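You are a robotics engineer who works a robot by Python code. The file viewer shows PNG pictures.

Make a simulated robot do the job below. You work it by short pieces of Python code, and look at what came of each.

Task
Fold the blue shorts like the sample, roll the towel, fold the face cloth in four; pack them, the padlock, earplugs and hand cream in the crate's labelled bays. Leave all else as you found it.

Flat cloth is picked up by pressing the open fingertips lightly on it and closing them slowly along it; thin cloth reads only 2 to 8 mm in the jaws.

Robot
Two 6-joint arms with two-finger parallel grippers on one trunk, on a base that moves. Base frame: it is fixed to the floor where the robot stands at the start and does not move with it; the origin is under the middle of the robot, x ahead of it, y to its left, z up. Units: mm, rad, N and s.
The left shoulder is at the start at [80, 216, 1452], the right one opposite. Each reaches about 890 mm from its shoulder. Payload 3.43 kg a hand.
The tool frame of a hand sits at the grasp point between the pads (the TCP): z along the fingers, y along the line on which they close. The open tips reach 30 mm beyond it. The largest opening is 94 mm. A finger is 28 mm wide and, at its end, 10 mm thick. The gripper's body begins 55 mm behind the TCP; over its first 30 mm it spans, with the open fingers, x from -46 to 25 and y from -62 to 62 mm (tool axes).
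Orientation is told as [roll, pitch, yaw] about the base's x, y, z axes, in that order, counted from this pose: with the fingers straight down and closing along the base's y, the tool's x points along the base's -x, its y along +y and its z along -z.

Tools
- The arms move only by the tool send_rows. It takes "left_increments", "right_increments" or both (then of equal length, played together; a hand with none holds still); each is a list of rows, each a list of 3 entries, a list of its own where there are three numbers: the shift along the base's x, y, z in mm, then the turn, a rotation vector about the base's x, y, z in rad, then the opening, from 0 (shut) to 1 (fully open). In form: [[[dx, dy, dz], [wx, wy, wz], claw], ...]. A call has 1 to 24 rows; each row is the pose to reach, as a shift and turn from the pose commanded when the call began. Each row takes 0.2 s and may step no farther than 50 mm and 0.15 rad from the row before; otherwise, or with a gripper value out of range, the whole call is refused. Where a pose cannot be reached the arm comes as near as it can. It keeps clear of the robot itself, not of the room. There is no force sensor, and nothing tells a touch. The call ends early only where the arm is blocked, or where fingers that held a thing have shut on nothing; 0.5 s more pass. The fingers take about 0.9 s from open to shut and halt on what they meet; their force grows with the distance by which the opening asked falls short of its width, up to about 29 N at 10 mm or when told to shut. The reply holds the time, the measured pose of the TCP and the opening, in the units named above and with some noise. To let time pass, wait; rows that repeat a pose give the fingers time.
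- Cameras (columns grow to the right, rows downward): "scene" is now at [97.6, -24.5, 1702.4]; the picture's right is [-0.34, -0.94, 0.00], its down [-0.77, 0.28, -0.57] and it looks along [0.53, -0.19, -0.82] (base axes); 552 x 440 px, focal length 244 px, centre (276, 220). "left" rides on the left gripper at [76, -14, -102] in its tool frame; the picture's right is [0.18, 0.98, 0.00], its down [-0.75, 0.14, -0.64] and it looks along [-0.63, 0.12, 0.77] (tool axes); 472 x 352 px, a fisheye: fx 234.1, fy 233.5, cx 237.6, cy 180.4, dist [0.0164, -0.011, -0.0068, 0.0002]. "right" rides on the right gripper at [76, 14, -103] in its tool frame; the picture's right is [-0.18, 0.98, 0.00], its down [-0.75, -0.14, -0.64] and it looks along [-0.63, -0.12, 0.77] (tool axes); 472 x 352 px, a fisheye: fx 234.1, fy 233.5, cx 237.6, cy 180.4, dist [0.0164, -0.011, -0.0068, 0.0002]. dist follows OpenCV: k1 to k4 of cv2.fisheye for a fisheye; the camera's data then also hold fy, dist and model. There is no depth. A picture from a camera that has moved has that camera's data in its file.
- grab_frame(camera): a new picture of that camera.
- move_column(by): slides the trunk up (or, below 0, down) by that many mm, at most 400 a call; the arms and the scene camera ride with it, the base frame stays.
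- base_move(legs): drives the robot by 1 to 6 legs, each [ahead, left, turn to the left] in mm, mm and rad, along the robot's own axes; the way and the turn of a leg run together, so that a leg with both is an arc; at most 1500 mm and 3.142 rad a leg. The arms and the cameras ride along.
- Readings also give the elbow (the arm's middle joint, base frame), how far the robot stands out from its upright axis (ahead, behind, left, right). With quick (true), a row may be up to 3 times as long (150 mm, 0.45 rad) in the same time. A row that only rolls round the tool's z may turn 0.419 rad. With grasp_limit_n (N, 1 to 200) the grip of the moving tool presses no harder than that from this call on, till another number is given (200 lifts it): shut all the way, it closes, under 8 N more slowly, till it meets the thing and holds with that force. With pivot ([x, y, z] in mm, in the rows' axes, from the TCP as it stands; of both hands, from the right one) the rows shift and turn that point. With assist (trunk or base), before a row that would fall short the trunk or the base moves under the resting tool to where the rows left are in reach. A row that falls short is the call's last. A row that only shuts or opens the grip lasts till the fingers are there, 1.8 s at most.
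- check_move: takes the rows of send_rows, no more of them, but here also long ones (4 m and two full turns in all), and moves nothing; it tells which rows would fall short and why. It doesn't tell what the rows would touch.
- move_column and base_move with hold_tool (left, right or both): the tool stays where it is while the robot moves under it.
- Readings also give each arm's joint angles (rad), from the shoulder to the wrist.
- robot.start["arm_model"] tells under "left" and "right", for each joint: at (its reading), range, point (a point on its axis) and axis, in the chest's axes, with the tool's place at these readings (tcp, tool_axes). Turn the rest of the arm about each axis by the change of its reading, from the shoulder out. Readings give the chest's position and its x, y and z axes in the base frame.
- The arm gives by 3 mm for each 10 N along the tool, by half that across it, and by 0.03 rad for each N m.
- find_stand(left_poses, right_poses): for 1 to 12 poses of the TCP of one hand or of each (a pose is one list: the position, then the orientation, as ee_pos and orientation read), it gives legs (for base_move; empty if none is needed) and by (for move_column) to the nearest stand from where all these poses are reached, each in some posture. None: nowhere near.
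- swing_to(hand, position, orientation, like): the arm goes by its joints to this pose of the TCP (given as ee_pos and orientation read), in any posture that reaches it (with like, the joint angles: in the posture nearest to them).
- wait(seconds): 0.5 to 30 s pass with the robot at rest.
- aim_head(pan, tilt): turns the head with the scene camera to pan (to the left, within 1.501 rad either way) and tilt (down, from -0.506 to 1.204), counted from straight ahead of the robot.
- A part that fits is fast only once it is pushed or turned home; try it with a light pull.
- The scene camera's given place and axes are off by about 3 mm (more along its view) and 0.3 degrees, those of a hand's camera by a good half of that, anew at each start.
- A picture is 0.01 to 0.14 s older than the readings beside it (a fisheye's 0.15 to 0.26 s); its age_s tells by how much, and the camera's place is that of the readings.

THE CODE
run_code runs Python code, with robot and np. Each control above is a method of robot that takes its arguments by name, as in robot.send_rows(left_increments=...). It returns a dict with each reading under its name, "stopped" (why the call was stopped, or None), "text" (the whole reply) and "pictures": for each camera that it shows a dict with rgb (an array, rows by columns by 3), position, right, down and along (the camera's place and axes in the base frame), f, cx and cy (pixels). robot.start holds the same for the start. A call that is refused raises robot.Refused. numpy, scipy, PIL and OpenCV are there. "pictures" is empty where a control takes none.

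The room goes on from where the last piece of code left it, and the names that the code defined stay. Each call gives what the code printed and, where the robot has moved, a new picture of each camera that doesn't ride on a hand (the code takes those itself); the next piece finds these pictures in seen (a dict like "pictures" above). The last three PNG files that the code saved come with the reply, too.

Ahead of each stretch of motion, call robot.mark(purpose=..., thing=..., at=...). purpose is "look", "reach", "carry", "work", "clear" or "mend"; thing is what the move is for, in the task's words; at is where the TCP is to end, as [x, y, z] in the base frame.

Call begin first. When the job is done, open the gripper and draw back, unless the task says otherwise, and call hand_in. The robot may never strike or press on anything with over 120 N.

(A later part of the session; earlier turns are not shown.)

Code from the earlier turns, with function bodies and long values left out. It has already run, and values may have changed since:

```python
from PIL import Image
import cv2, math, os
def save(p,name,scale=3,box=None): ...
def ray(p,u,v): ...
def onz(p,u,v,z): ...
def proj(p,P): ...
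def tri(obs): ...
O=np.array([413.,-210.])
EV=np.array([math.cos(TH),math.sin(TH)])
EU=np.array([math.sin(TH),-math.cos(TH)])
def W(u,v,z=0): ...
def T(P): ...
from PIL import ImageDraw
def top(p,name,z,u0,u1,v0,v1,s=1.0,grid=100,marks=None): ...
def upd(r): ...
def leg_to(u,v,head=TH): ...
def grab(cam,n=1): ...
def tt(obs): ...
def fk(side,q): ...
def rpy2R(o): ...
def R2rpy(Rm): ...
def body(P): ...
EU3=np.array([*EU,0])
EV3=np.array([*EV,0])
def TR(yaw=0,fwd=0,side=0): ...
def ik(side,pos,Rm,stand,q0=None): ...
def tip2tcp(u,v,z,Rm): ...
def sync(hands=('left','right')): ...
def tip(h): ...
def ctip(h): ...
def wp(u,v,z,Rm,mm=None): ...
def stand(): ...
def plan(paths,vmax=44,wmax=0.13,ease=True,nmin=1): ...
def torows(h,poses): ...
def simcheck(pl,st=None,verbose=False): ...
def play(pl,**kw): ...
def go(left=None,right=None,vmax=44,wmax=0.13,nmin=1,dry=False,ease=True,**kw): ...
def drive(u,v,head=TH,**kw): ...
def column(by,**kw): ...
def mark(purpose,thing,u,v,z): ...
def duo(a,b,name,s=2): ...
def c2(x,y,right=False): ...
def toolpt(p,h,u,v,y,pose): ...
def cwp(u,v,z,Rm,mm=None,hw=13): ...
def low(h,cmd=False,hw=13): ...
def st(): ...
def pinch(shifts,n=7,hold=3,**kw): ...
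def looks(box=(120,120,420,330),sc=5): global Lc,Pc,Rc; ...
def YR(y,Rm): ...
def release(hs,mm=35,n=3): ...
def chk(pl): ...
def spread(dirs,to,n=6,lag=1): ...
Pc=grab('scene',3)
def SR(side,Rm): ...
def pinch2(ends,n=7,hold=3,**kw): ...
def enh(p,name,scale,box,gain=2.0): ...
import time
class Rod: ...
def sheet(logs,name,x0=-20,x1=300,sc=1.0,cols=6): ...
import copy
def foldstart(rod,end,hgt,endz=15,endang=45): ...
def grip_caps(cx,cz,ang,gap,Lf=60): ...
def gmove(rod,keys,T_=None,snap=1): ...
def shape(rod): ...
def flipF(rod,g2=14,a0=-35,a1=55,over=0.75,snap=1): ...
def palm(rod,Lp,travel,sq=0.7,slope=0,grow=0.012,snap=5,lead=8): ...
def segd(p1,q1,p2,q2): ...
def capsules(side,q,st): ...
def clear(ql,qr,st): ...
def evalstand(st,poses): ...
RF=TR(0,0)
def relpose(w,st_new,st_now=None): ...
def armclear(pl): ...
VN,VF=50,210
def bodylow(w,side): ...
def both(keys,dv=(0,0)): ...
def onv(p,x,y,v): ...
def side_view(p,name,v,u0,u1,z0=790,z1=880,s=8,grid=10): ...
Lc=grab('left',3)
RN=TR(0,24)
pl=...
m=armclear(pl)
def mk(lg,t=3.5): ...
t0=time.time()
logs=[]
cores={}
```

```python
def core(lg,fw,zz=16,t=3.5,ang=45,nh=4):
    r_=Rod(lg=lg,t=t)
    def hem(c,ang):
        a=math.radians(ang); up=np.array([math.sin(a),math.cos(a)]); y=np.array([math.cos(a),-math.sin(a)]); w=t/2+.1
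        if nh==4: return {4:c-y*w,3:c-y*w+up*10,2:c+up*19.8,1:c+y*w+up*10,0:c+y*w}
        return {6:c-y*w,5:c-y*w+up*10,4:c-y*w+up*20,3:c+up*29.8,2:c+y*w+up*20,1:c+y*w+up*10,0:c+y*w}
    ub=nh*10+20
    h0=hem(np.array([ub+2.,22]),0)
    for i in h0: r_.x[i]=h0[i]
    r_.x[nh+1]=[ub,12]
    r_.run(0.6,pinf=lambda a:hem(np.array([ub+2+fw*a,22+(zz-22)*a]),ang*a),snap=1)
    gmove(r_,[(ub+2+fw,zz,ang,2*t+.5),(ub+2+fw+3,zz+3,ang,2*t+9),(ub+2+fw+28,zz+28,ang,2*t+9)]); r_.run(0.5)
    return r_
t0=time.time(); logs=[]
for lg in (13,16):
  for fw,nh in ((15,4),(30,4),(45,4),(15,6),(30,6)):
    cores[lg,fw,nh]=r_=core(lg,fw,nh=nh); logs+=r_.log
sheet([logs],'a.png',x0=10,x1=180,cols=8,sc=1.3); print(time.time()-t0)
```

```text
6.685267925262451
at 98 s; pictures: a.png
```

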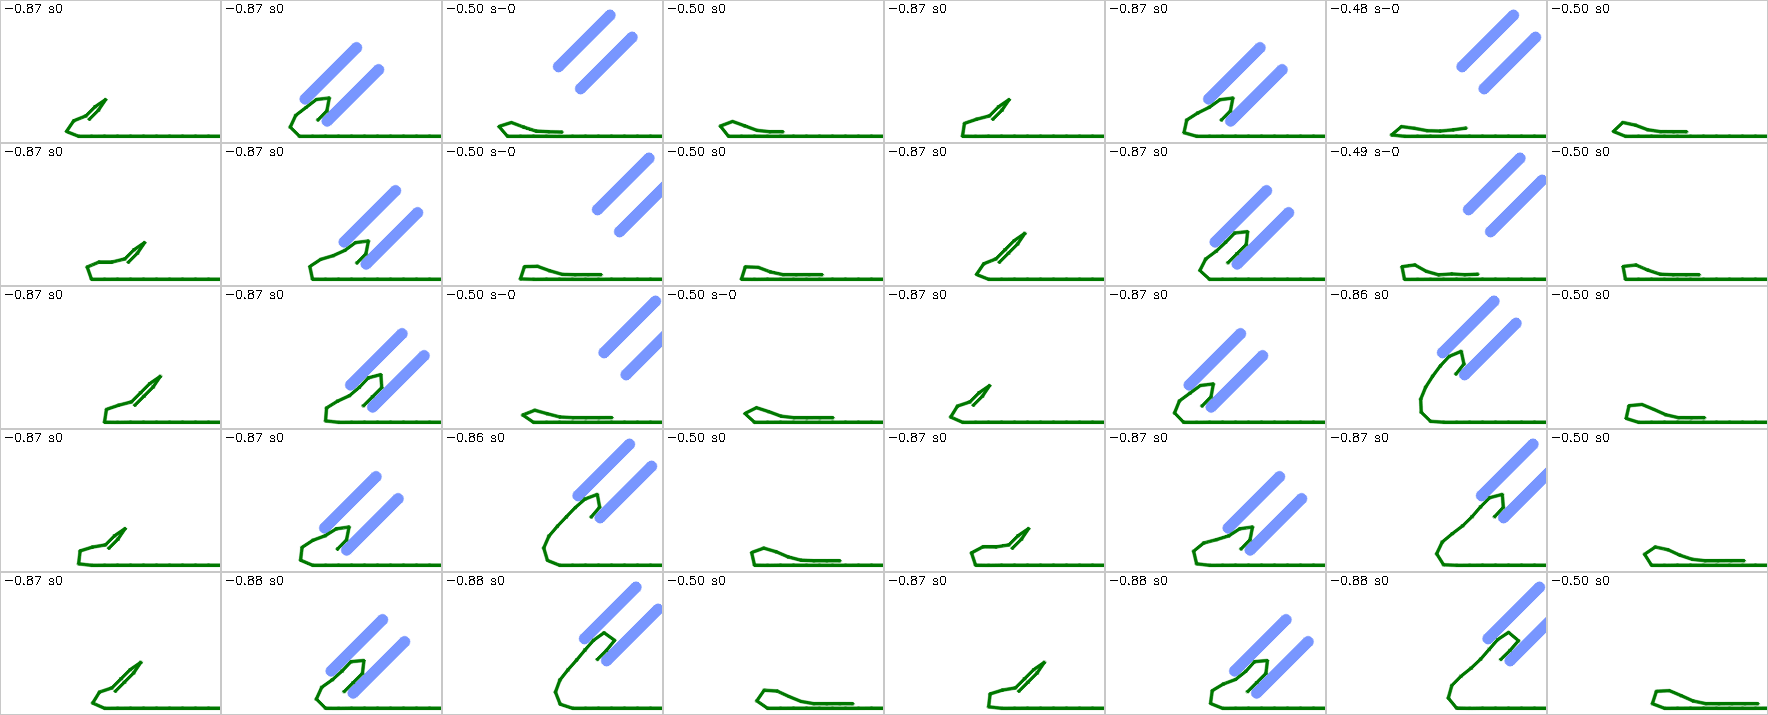

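```python
def core2(lg,fw,zz=14,t=3.5,ang=45,nh=8,op=18,rz=0.5):
    r_=Rod(lg=lg,t=t)
    def hem(c,ang):
        a=math.radians(ang); up=np.array([math.sin(a),math.cos(a)]); y=np.array([math.cos(a),-math.sin(a)]); w=t/2+.1; m=nh//2
        d={m:c+up*(10*m-.2)}
        for i in range(m): d[i]=c+y*w+up*10*i; d[nh-i]=c-y*w+up*10*i
        return d
    ub=nh*10+10
    h0=hem(np.array([ub+2.,12]),0)
    for i in h0: r_.x[i]=h0[i]
    r_.run(0.6,pinf=lambda a:hem(np.array([ub+2+fw*a,12+(zz-12)*a]),ang*a),snap=1)
    dz=op/2*math.sin(math.radians(ang))
    gmove(r_,[(ub+2+fw,zz,ang,2*t+.5),(ub+2+fw+2,zz+dz-2,ang,2*t+op),(ub+2+fw+40,zz+dz+40*rz,ang,2*t+op)]); r_.run(0.5)
    return r_
t0=time.time(); logs=[]
for lg in (13,16):
  for fw,nh,op,rz in ((12,8,18,0.3),(25,8,18,0.3),(12,8,26,0.1),(25,8,26,0.1),(12,10,26,0.1),(12,8,35,0.5)):
    cores[lg,fw,nh,op]=r_=core2(lg,fw,nh=nh,op=op,rz=rz); logs+=r_.log
sheet([logs],'a.png',x0=40,x1=210,cols=8,sc=1.3); print(time.time()-t0)
```

```text
10.682497501373291
at 98 s; pictures: a.png
```

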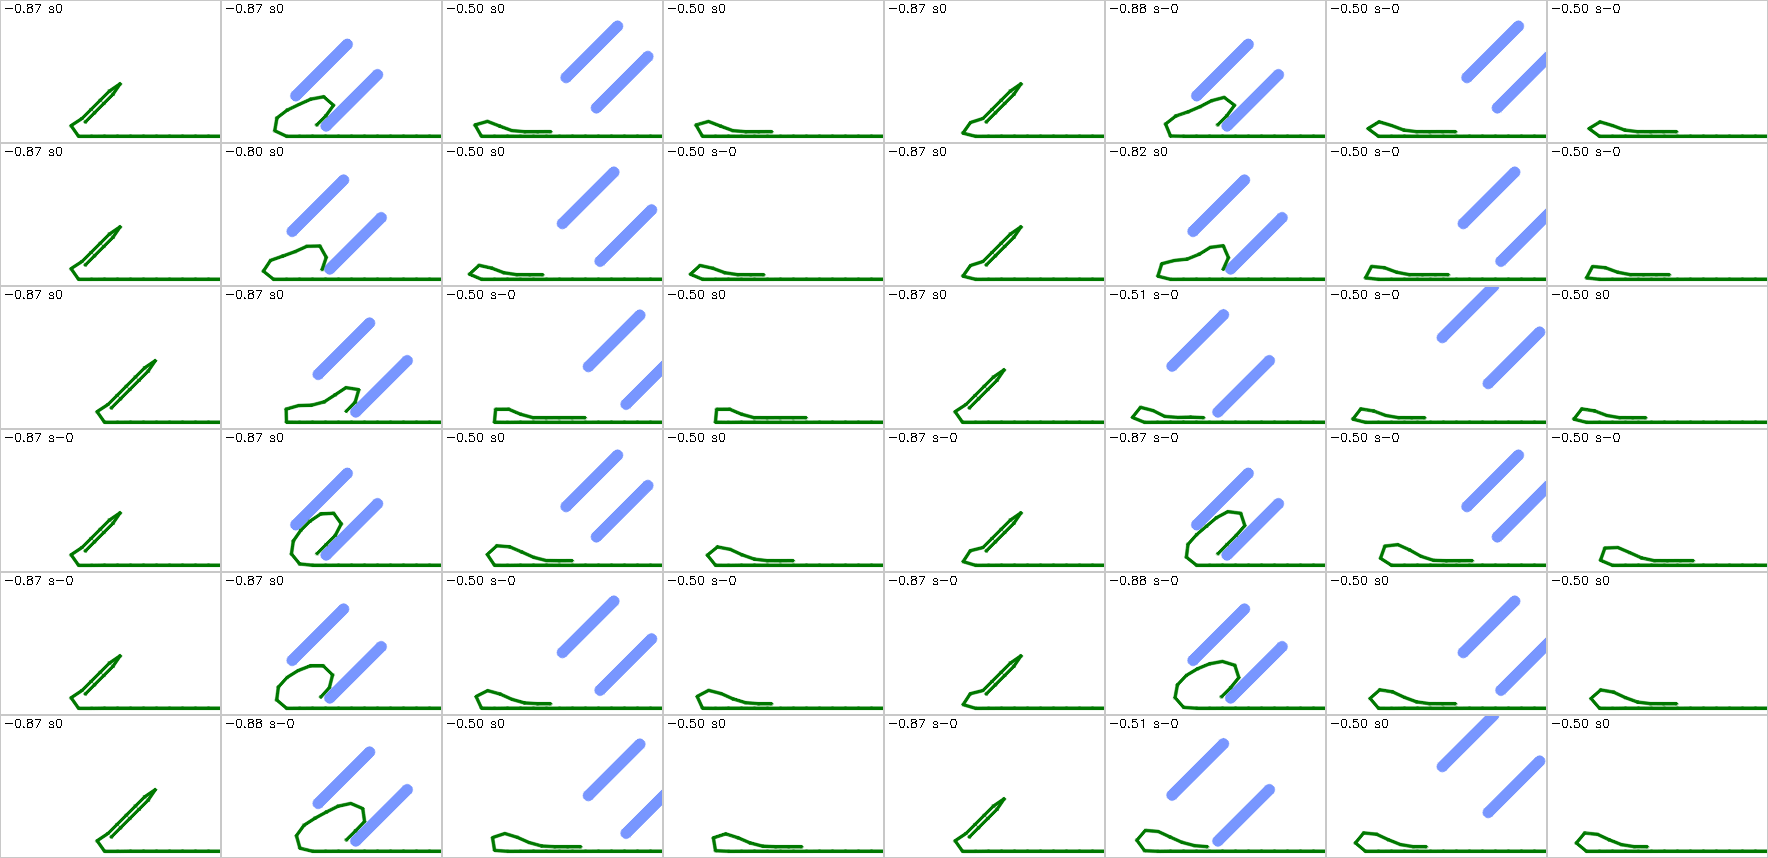

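```python
mark('mend','towel: shorten the first fold',222,130,835)
RN=TR(0,10); VN,VF=55,205
pl=go(left=[cwp(290,VN,838,SR(0,TR(0,16)),12),cwp(322,VN,822,RN,6),cwp(321,VN,805.2,RN,6)],
      right=[cwp(285,VF,838,RF,12),cwp(315,VF,822,RF,6),cwp(314,VF,805.2,RF,6)],vmax=28,dry=True); m=armclear(pl)
if chk(pl) and m>10:
    play(pl); st(); La=grab('left');Ra=grab('right');duo(La,Ra,'a.png')
```

```text
left rows 7 ik err [0, 0, 0, 0, 0, 0, 0] min elbow z 1032 max dq 0.13 end q [-0.98  0.02  0.    1.67 -0.04 -1.53  0.24]
right rows 7 ik err [0, 0, 0, 0, 0, 0, 0] min elbow z 1033 max dq 0.13 end q [-0.04 -0.05  0.    1.76  0.   -1.71  0.78]
clear [53, 43, 33, 24, 14, 7, 7]
every row is in reach
at 98 s; pictures: scene
```

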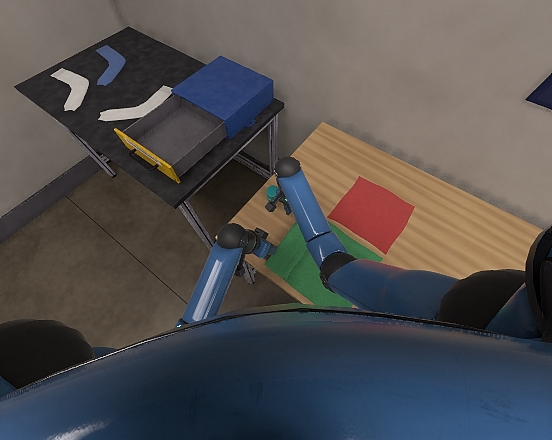

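```python
RN=TR(0,13); VN,VF=50,210
pl=go(left=[cwp(290,VN,838,SR(0,TR(0,18)),12),cwp(322,VN,822,RN,6),cwp(321,VN,805.0,RN,6)],
      right=[cwp(285,VF,838,RF,12),cwp(315,VF,822,RF,6),cwp(314,VF,805.0,RF,6)],vmax=28,dry=True); m=armclear(pl)
if chk(pl) and m>10:
    play(pl); st(); La=grab('left');Ra=grab('right');duo(La,Ra,'a.png')
    go(left=[cwp(275,VN,805,RN,6)],right=[cwp(268,VF,805,RF,6)],vmax=12)
    st(); Lb=grab('left');Rb=grab('right');duo(Lb,Rb,'b.png')
```

```text
left rows 7 ik err [0, 0, 0, 0, 0, 0, 0] min elbow z 1032 max dq 0.13 end q [-0.99 -0.02  0.    1.72 -0.06 -1.48  0.25]
right rows 7 ik err [0, 0, 0, 0, 0, 0, 0] min elbow z 1033 max dq 0.12 end q [-0.03 -0.04  0.    1.74  0.   -1.71  0.77]
clear [56, 50, 44, 38, 29, 23, 23]
every row is in reach
left tip [320.7  62.6 808.7] cmd [321.   62.7 807.9] w 5.9 t 101.0
right tip [314.7 209.9 805.2] cmd [314. 210. 805.] w 5.3 t 101.0
left low [320.8  50.  805.7] cmd [321.  50. 805.] w 5.9 q [-0.984, -0.026, 0.0, 1.728, -0.049, -1.477, 0.248]
right low [314.7 209.9 805.2] cmd [314. 210. 805.] w 5.3 q [-0.03, -0.035, 0.0, 1.745, 0.0, -1.714, 0.771]
left tip [274.5  62.8 809.6] cmd [275.   62.7 807.9] w 5.9 t 102.5
right tip [269.2 209.7 805.1] cmd [268. 210. 805.] w 5.3 t 102.5
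left low [274.6  50.1 806.6] cmd [275.  50. 805.] w 5.9 q [-0.852, -0.049, 0.0, 1.754, -0.017, -1.477, 0.115]
right low [269.2 209.7 805.1] cmd [268. 210. 805.] w 5.3 q [-0.117, 0.058, 0.0, 1.641, -0.002, -1.703, 0.859]
at 102 s; pictures: scene, a.png, b.png
```

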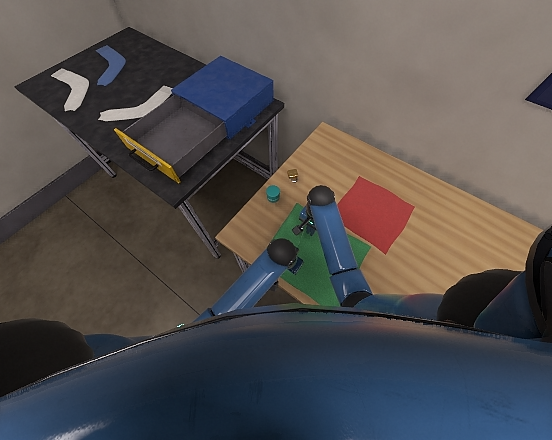

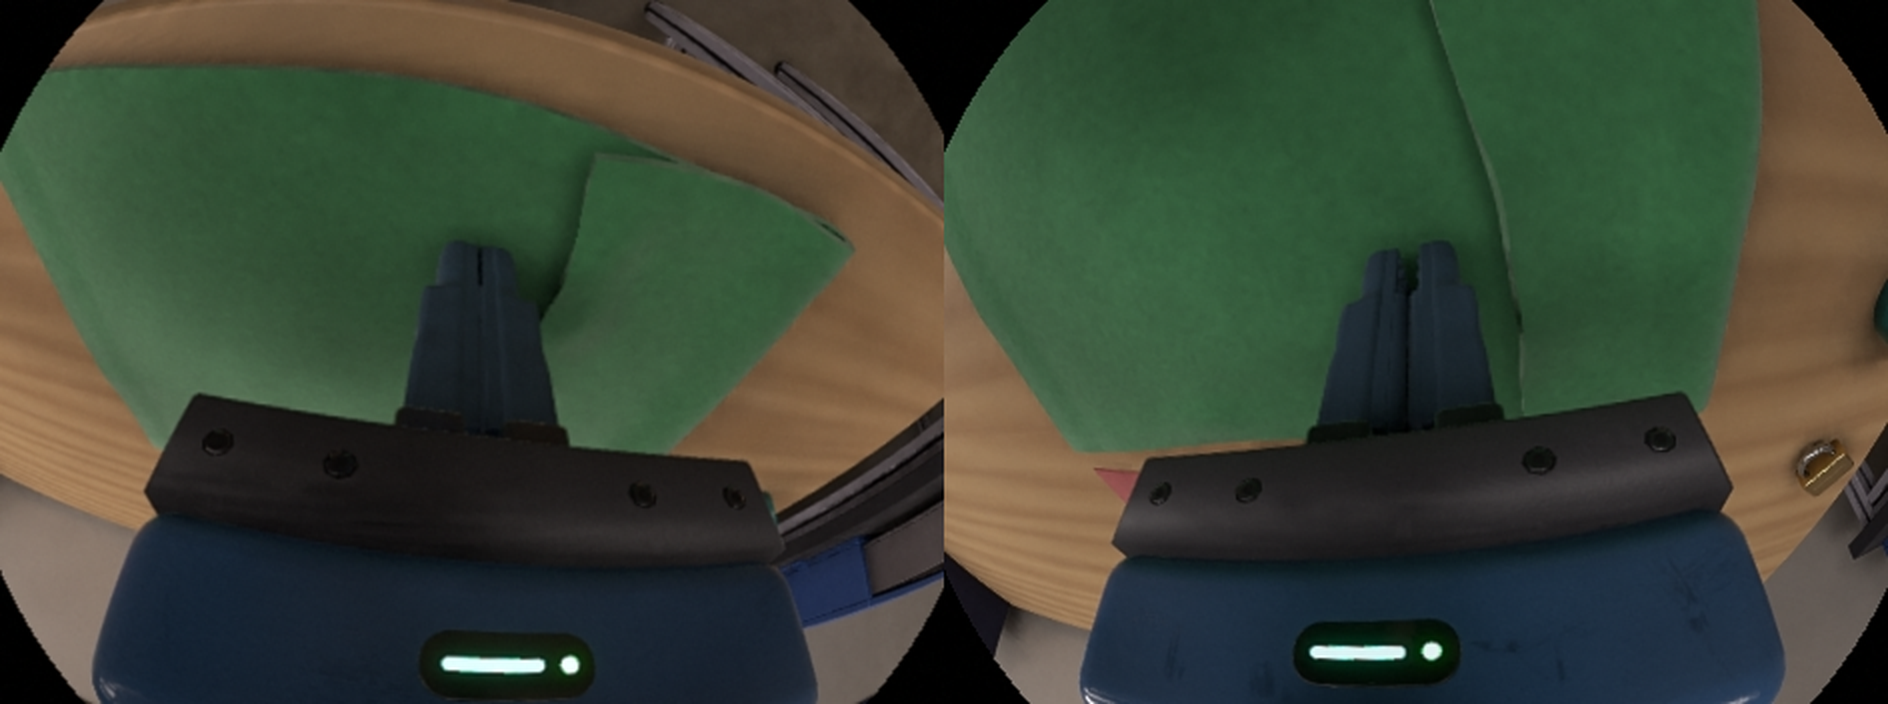

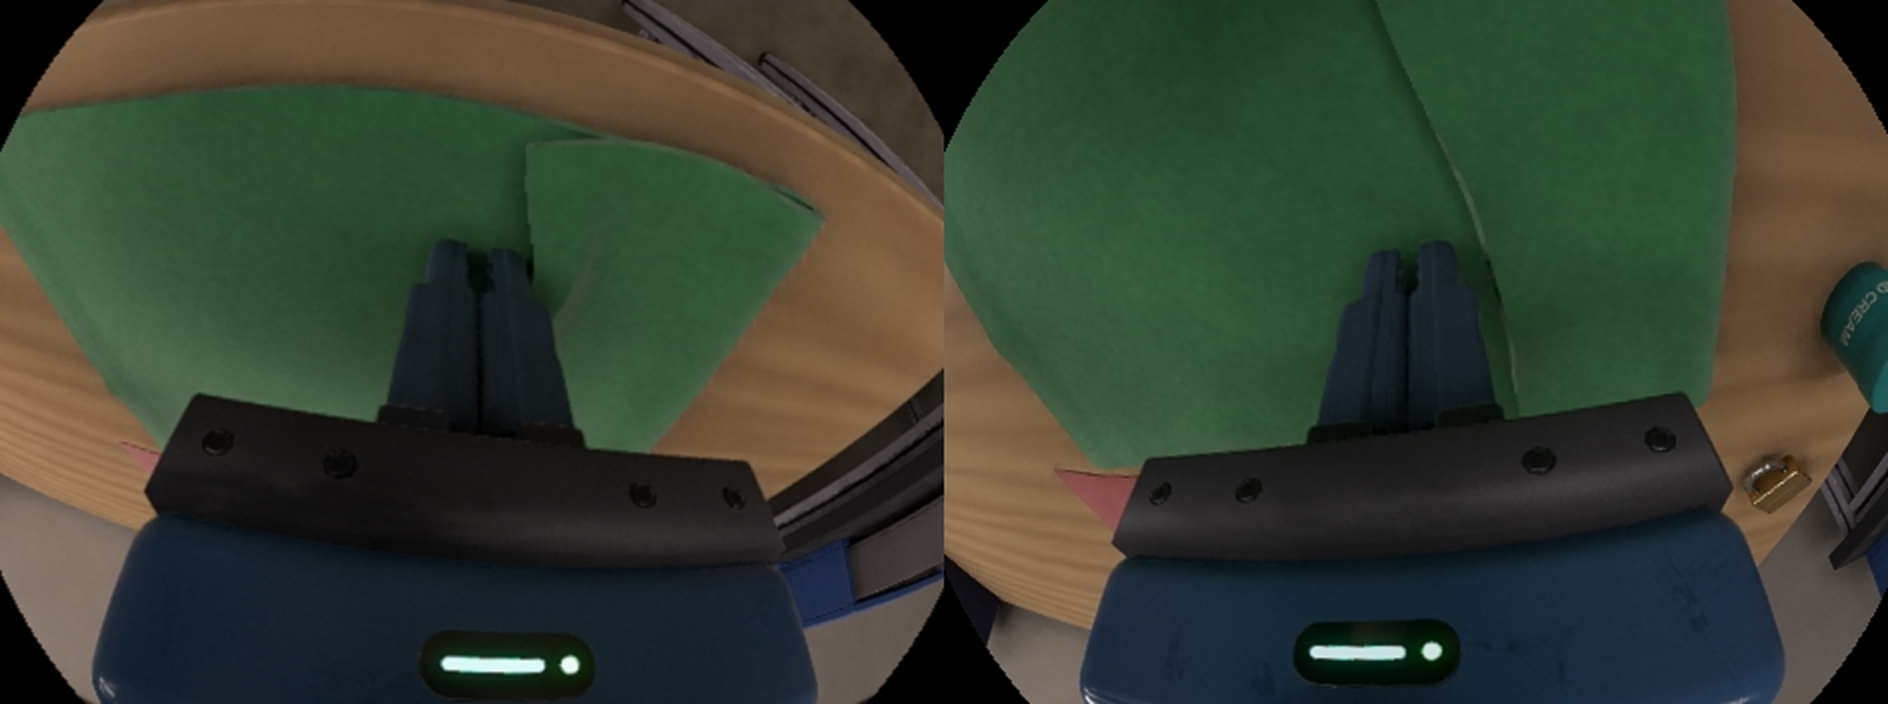

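```python
Pc=grab('scene',3)
a=top(Lb,None,806,120,400,-30,310,3,20); b=top(Rb,None,806,120,400,-30,310,3,20)
Image.fromarray(np.hstack([a,b])).save('a.png')
top(Pc,'b.png',805,0,620,-40,560,2,50);
```

```text
at 102 s; pictures: a.png, b.png
```

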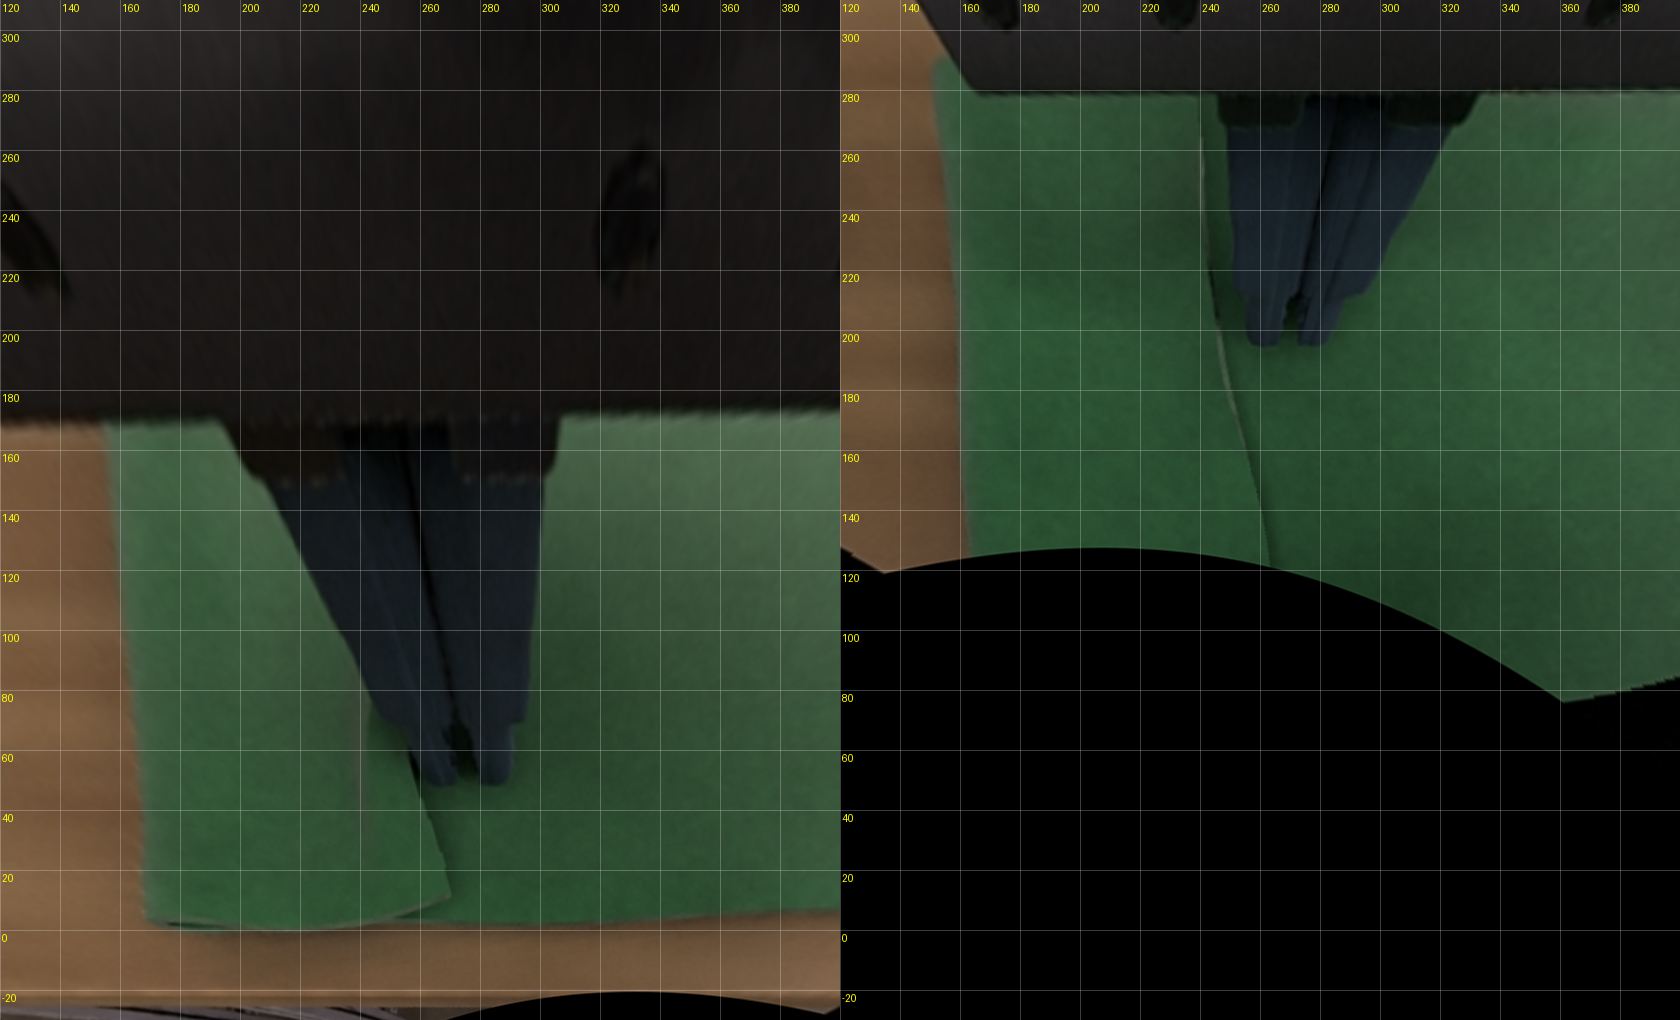

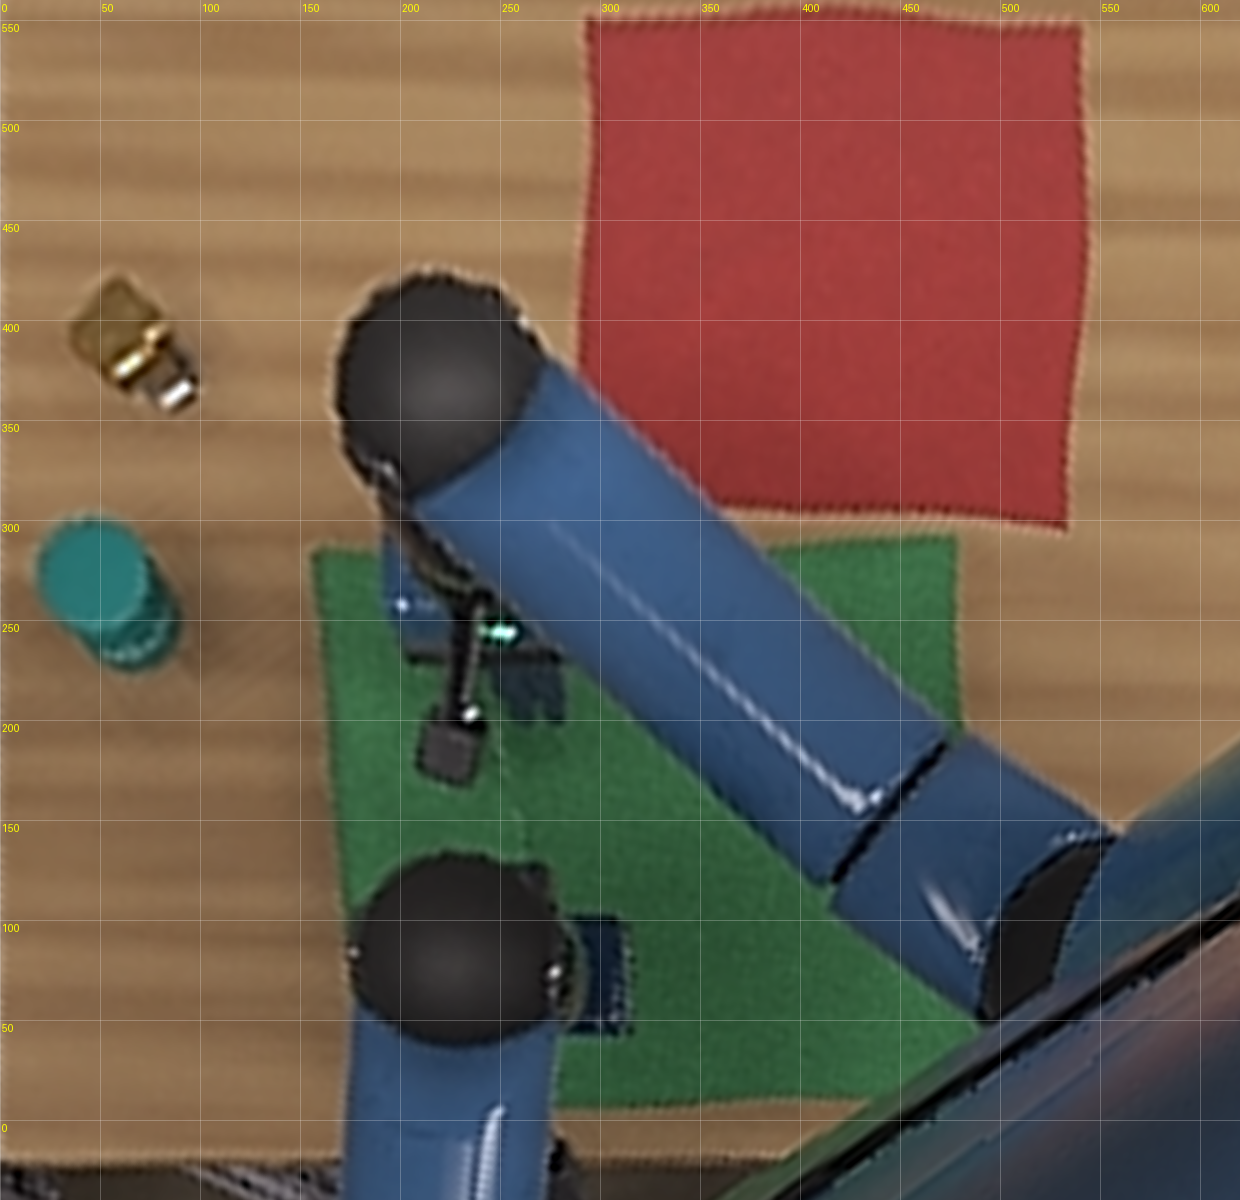

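```python
go(left=[cwp(316,VN,804.8,RN,6)],right=[cwp(320,VF,804.6,RF,6)],vmax=13)
La=grab('left');Ra=grab('right')
go(left=[cwp(318,VN,807.5,RN,6),cwp(280,VN,807.5,RN,6)],right=[cwp(320,VF,807.5,RF,6),cwp(272,VF,807.5,RF,6)],vmax=12)
st(); Lb=grab('left');Rb=grab('right');duo(Lb,Rb,'b.png')
f=lambda p: top(p,None,807,120,400,-30,310,1.7,20)
Image.fromarray(np.hstack([f(La),f(Ra),f(Lb),f(Rb)])).save('a.png')
```

```text
left tip [315.   62.8 808.7] cmd [316.   62.7 807.7] w 5.9 t 104.1
right tip [321.1 209.7 805. ] cmd [320.  210.  804.6] w 5.3 t 104.1
left tip [279.   62.5 811.2] cmd [280.   62.7 810.4] w 5.9 t 105.9
right tip [273.3 209.9 807.2] cmd [272.  210.  807.5] w 5.0 t 105.9
left low [279.   49.9 808.2] cmd [280.   50.  807.5] w 5.9 q [-0.866, -0.049, 0.0, 1.759, -0.021, -1.482, 0.129]
right low [273.3 209.9 807.2] cmd [272.  210.  807.5] w 5.0 q [-0.11, 0.049, 0.0, 1.658, 0.0, -1.71, 0.852]
at 106 s; pictures: scene, b.png, a.png
```

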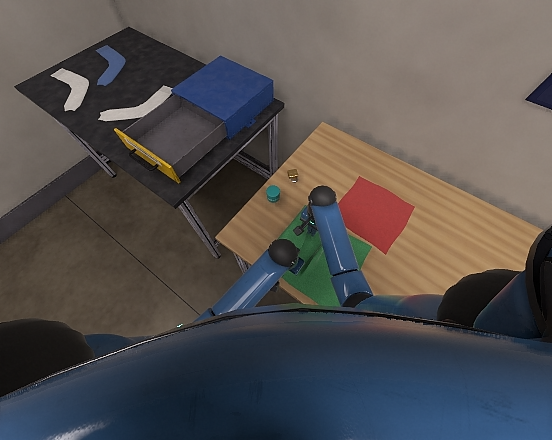

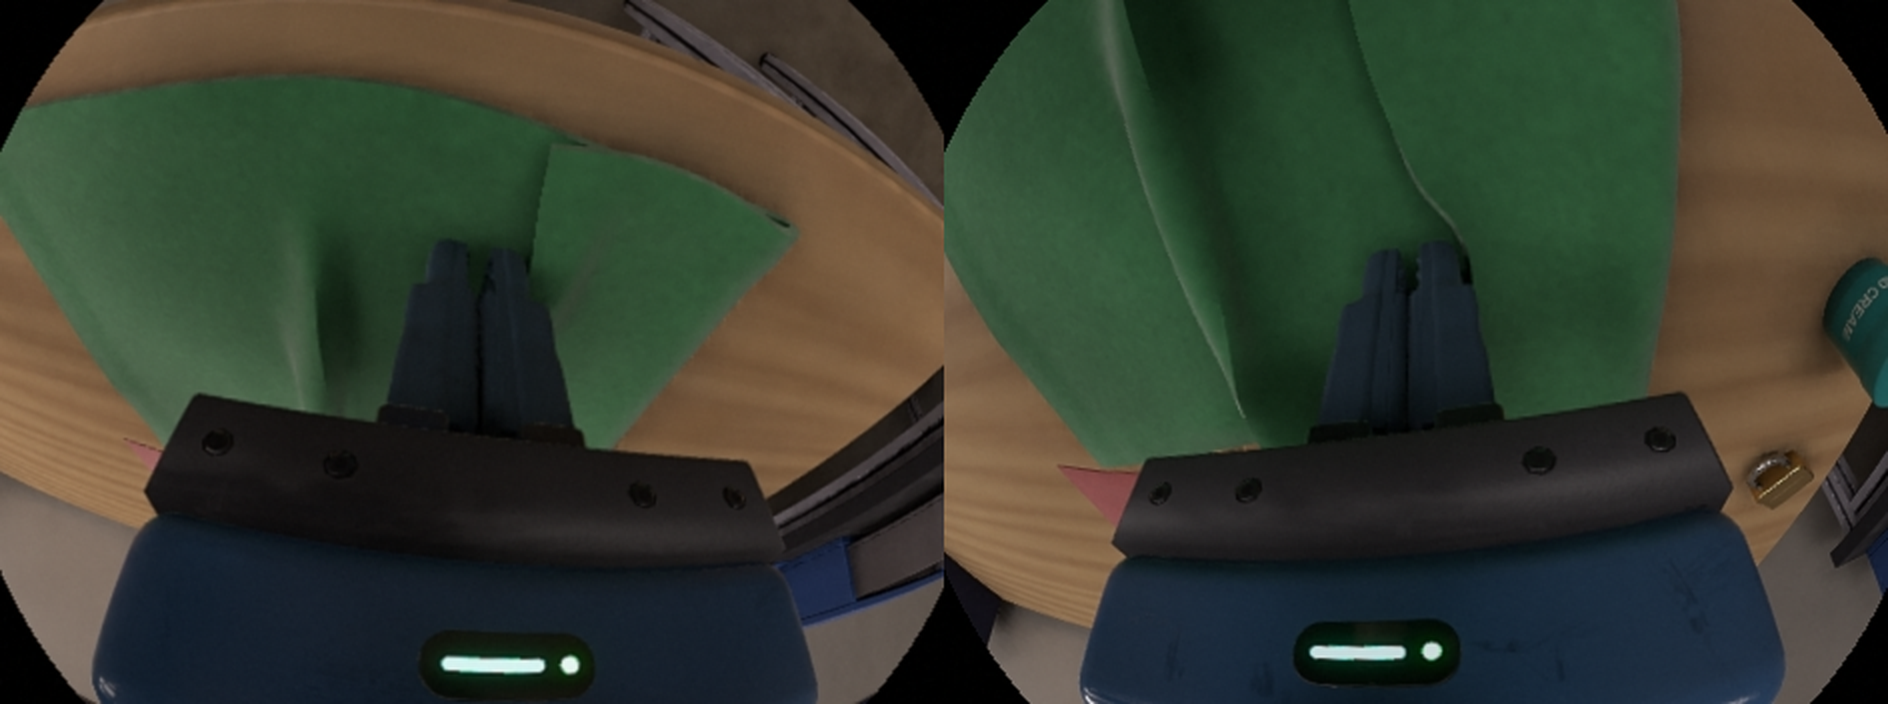

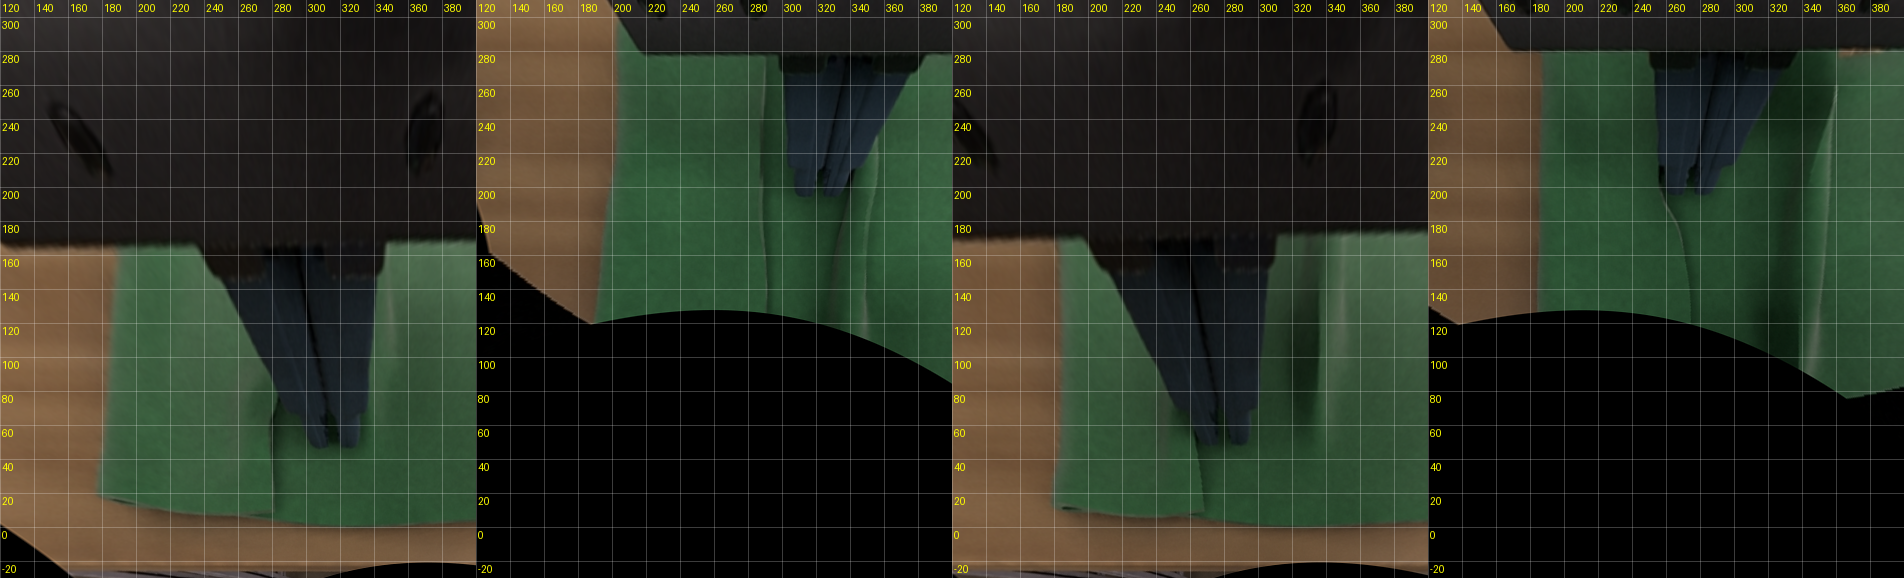

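```python
go(left=[cwp(228,VN,807.2,RN,6)],right=[cwp(226,VF,807.5,RF,6)],vmax=13)
st(); Lb=grab('left');Rb=grab('right');duo(Lb,Rb,'b.png');Pc=grab('scene',3)
f=lambda p: top(p,None,807,100,400,-30,310,2.1,20)
Image.fromarray(np.hstack([f(Lb),f(Rb),f(Pc)])).save('a.png')
```

```text
left tip [227.5  62.4 811.5] cmd [228.   62.7 810.1] w 5.9 t 107.7
right tip [227.2 209.5 808. ] cmd [226.  210.  807.5] w 5.0 t 107.7
left low [227.6  49.8 808.5] cmd [228.   50.  807.2] w 5.9 q [-0.714, -0.056, 0.0, 1.768, 0.014, -1.482, -0.023]
right low [227.2 209.5 808. ] cmd [226.  210.  807.5] w 5.0 q [-0.185, 0.148, 0.0, 1.538, 0.0, -1.689, 0.927]
at 108 s; pictures: scene, b.png, a.png
```

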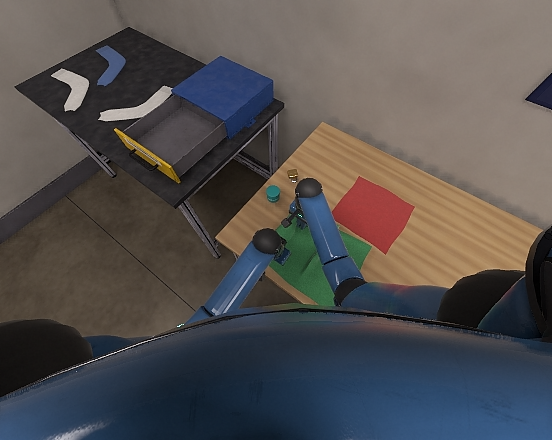

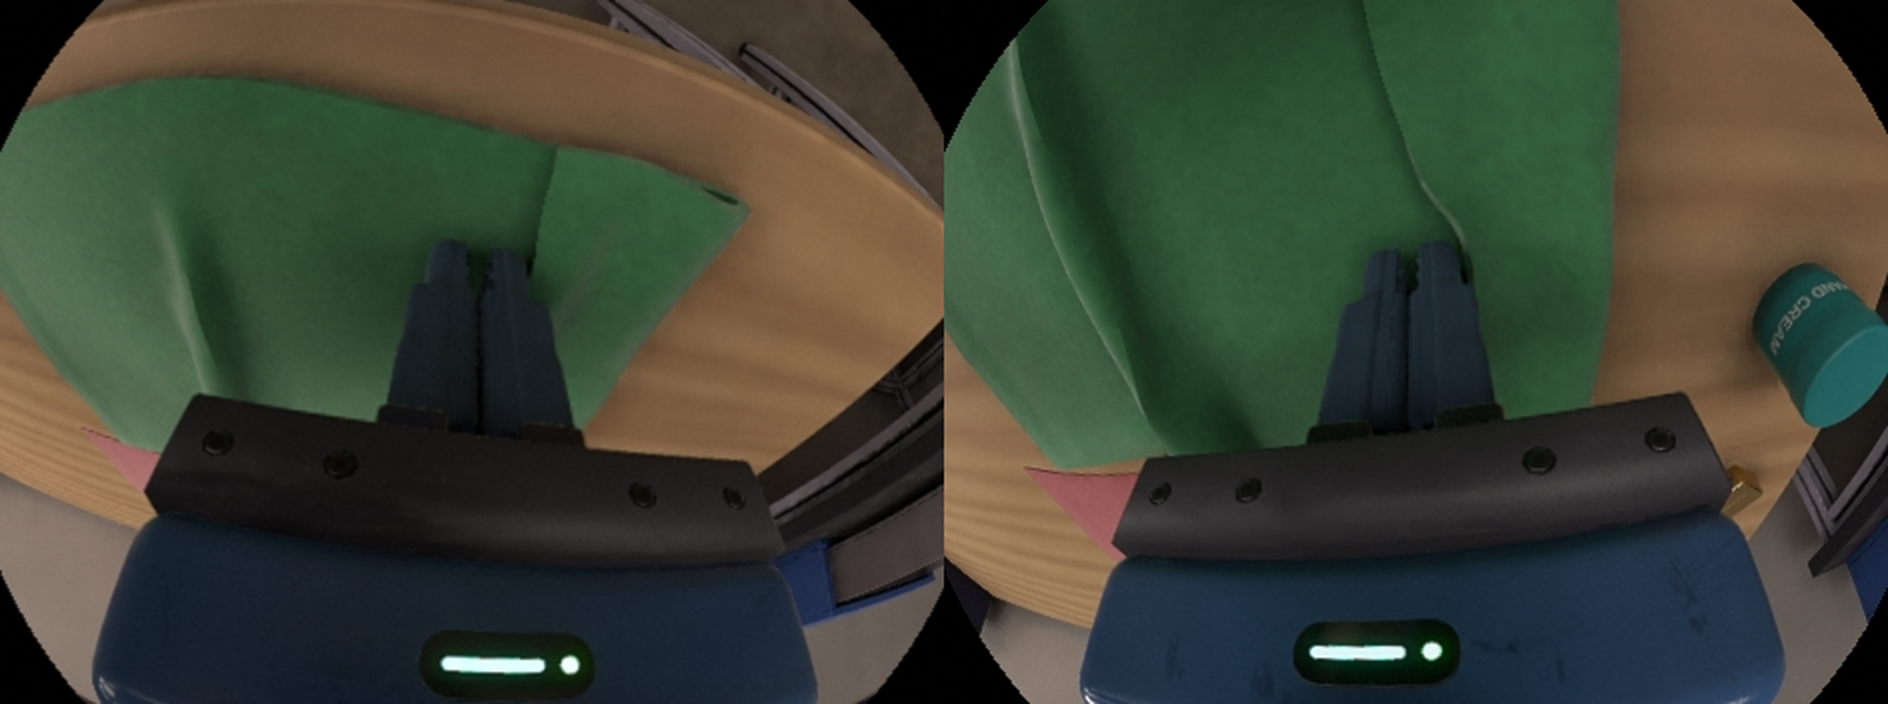

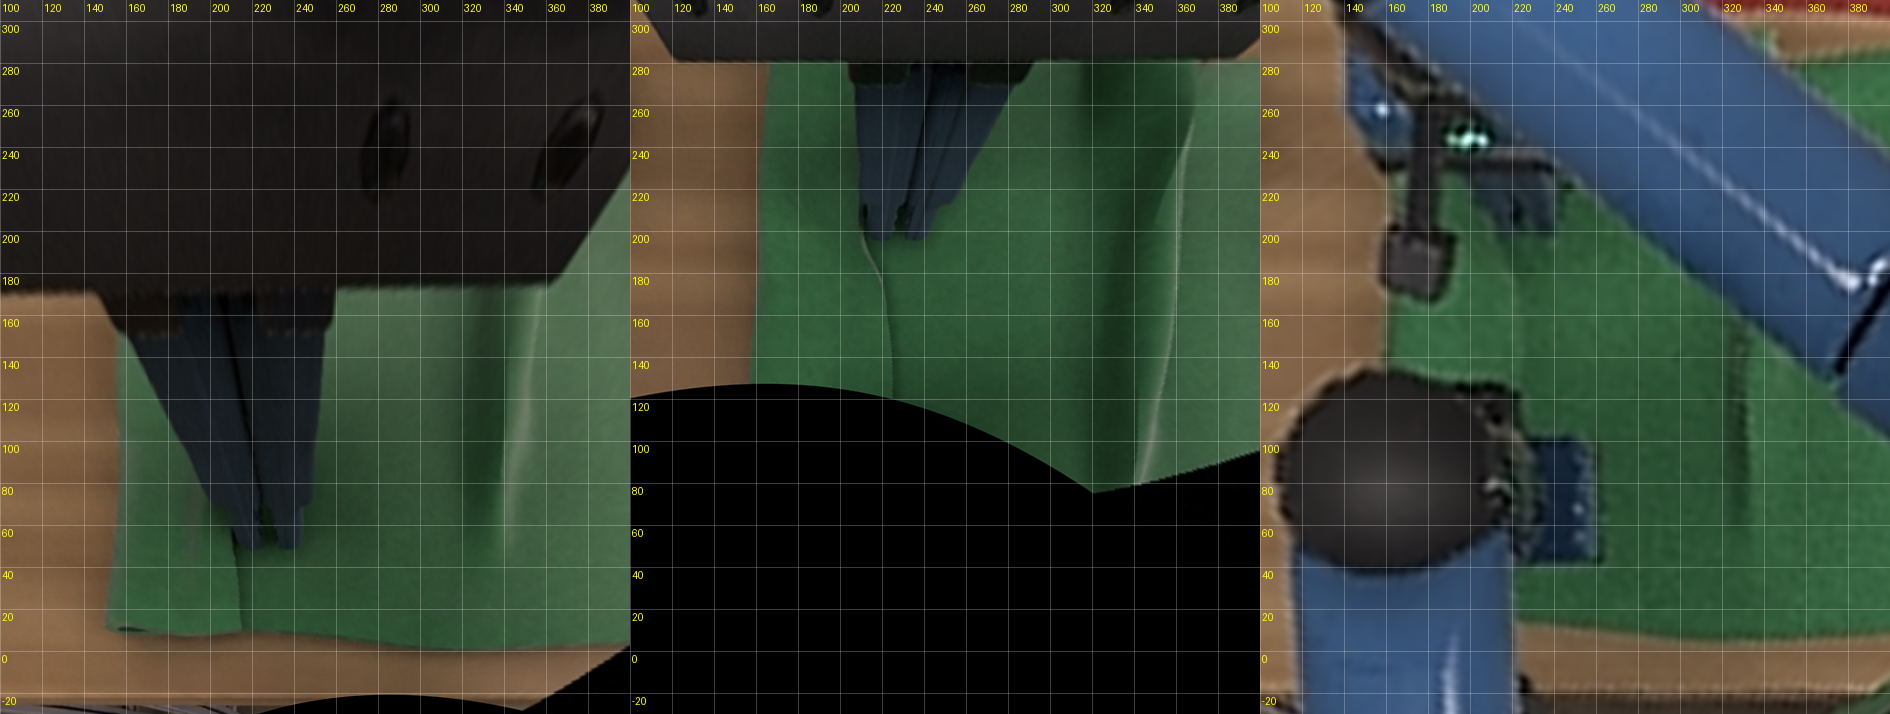

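```python
go(left=[cwp(194,VN,807.2,RN,6)],right=[cwp(199,VF,807.5,RF,6)],vmax=13)
mark('reach','towel: crease',150,130,845)
RN=TR(0,20); VN,VF=50,200
pl=go(left=[cwp(200,50,830,TR(0,14),10),cwp(160,VN,842,SR(12,RN),36)],right=[cwp(205,208,830,RF,10),cwp(165,VF,842,SR(12,RF),36)],vmax=28,dry=True); m=armclear(pl)
if chk(pl) and m>10:
    play(pl); Lb=grab('left');Rb=grab('right');duo(Lb,Rb,'b.png');Pc=grab('scene',3)
    f=lambda p: top(p,None,808,80,300,-30,310,2.8,20)
    Image.fromarray(np.hstack([f(Lb),f(Rb),f(Pc)])).save('a.png')
    side_view(Lb,'c.png',9,110,230)
```

```text
left tip [193.2  62.6 810.9] cmd [194.   62.7 810.1] w 5.9 t 109.0
right tip [199.8 210.4 807.1] cmd [199.  210.  807.5] w 5.0 t 109.0
left rows 4 ik err [0, 0, 0, 0] min elbow z 1032 max dq 0.16 end q [-0.37 -0.06  0.    1.84  0.31 -1.52 -0.31]
right rows 4 ik err [0, 0, 0, 0] min elbow z 1048 max dq 0.15 end q [-0.33  0.41  0.    1.26 -0.1  -1.85  1.05]
clear [21, 22, 27, 29]
every row is in reach
left tip [158.7  62.6 847.8] cmd [159.1  62.2 846.3] w 36.0 t 110.6
right tip [166.8 199.7 842.2] cmd [165. 200. 842.] w 36.3 t 110.6
at 111 s; pictures: scene, b.png, a.png, c.png
```

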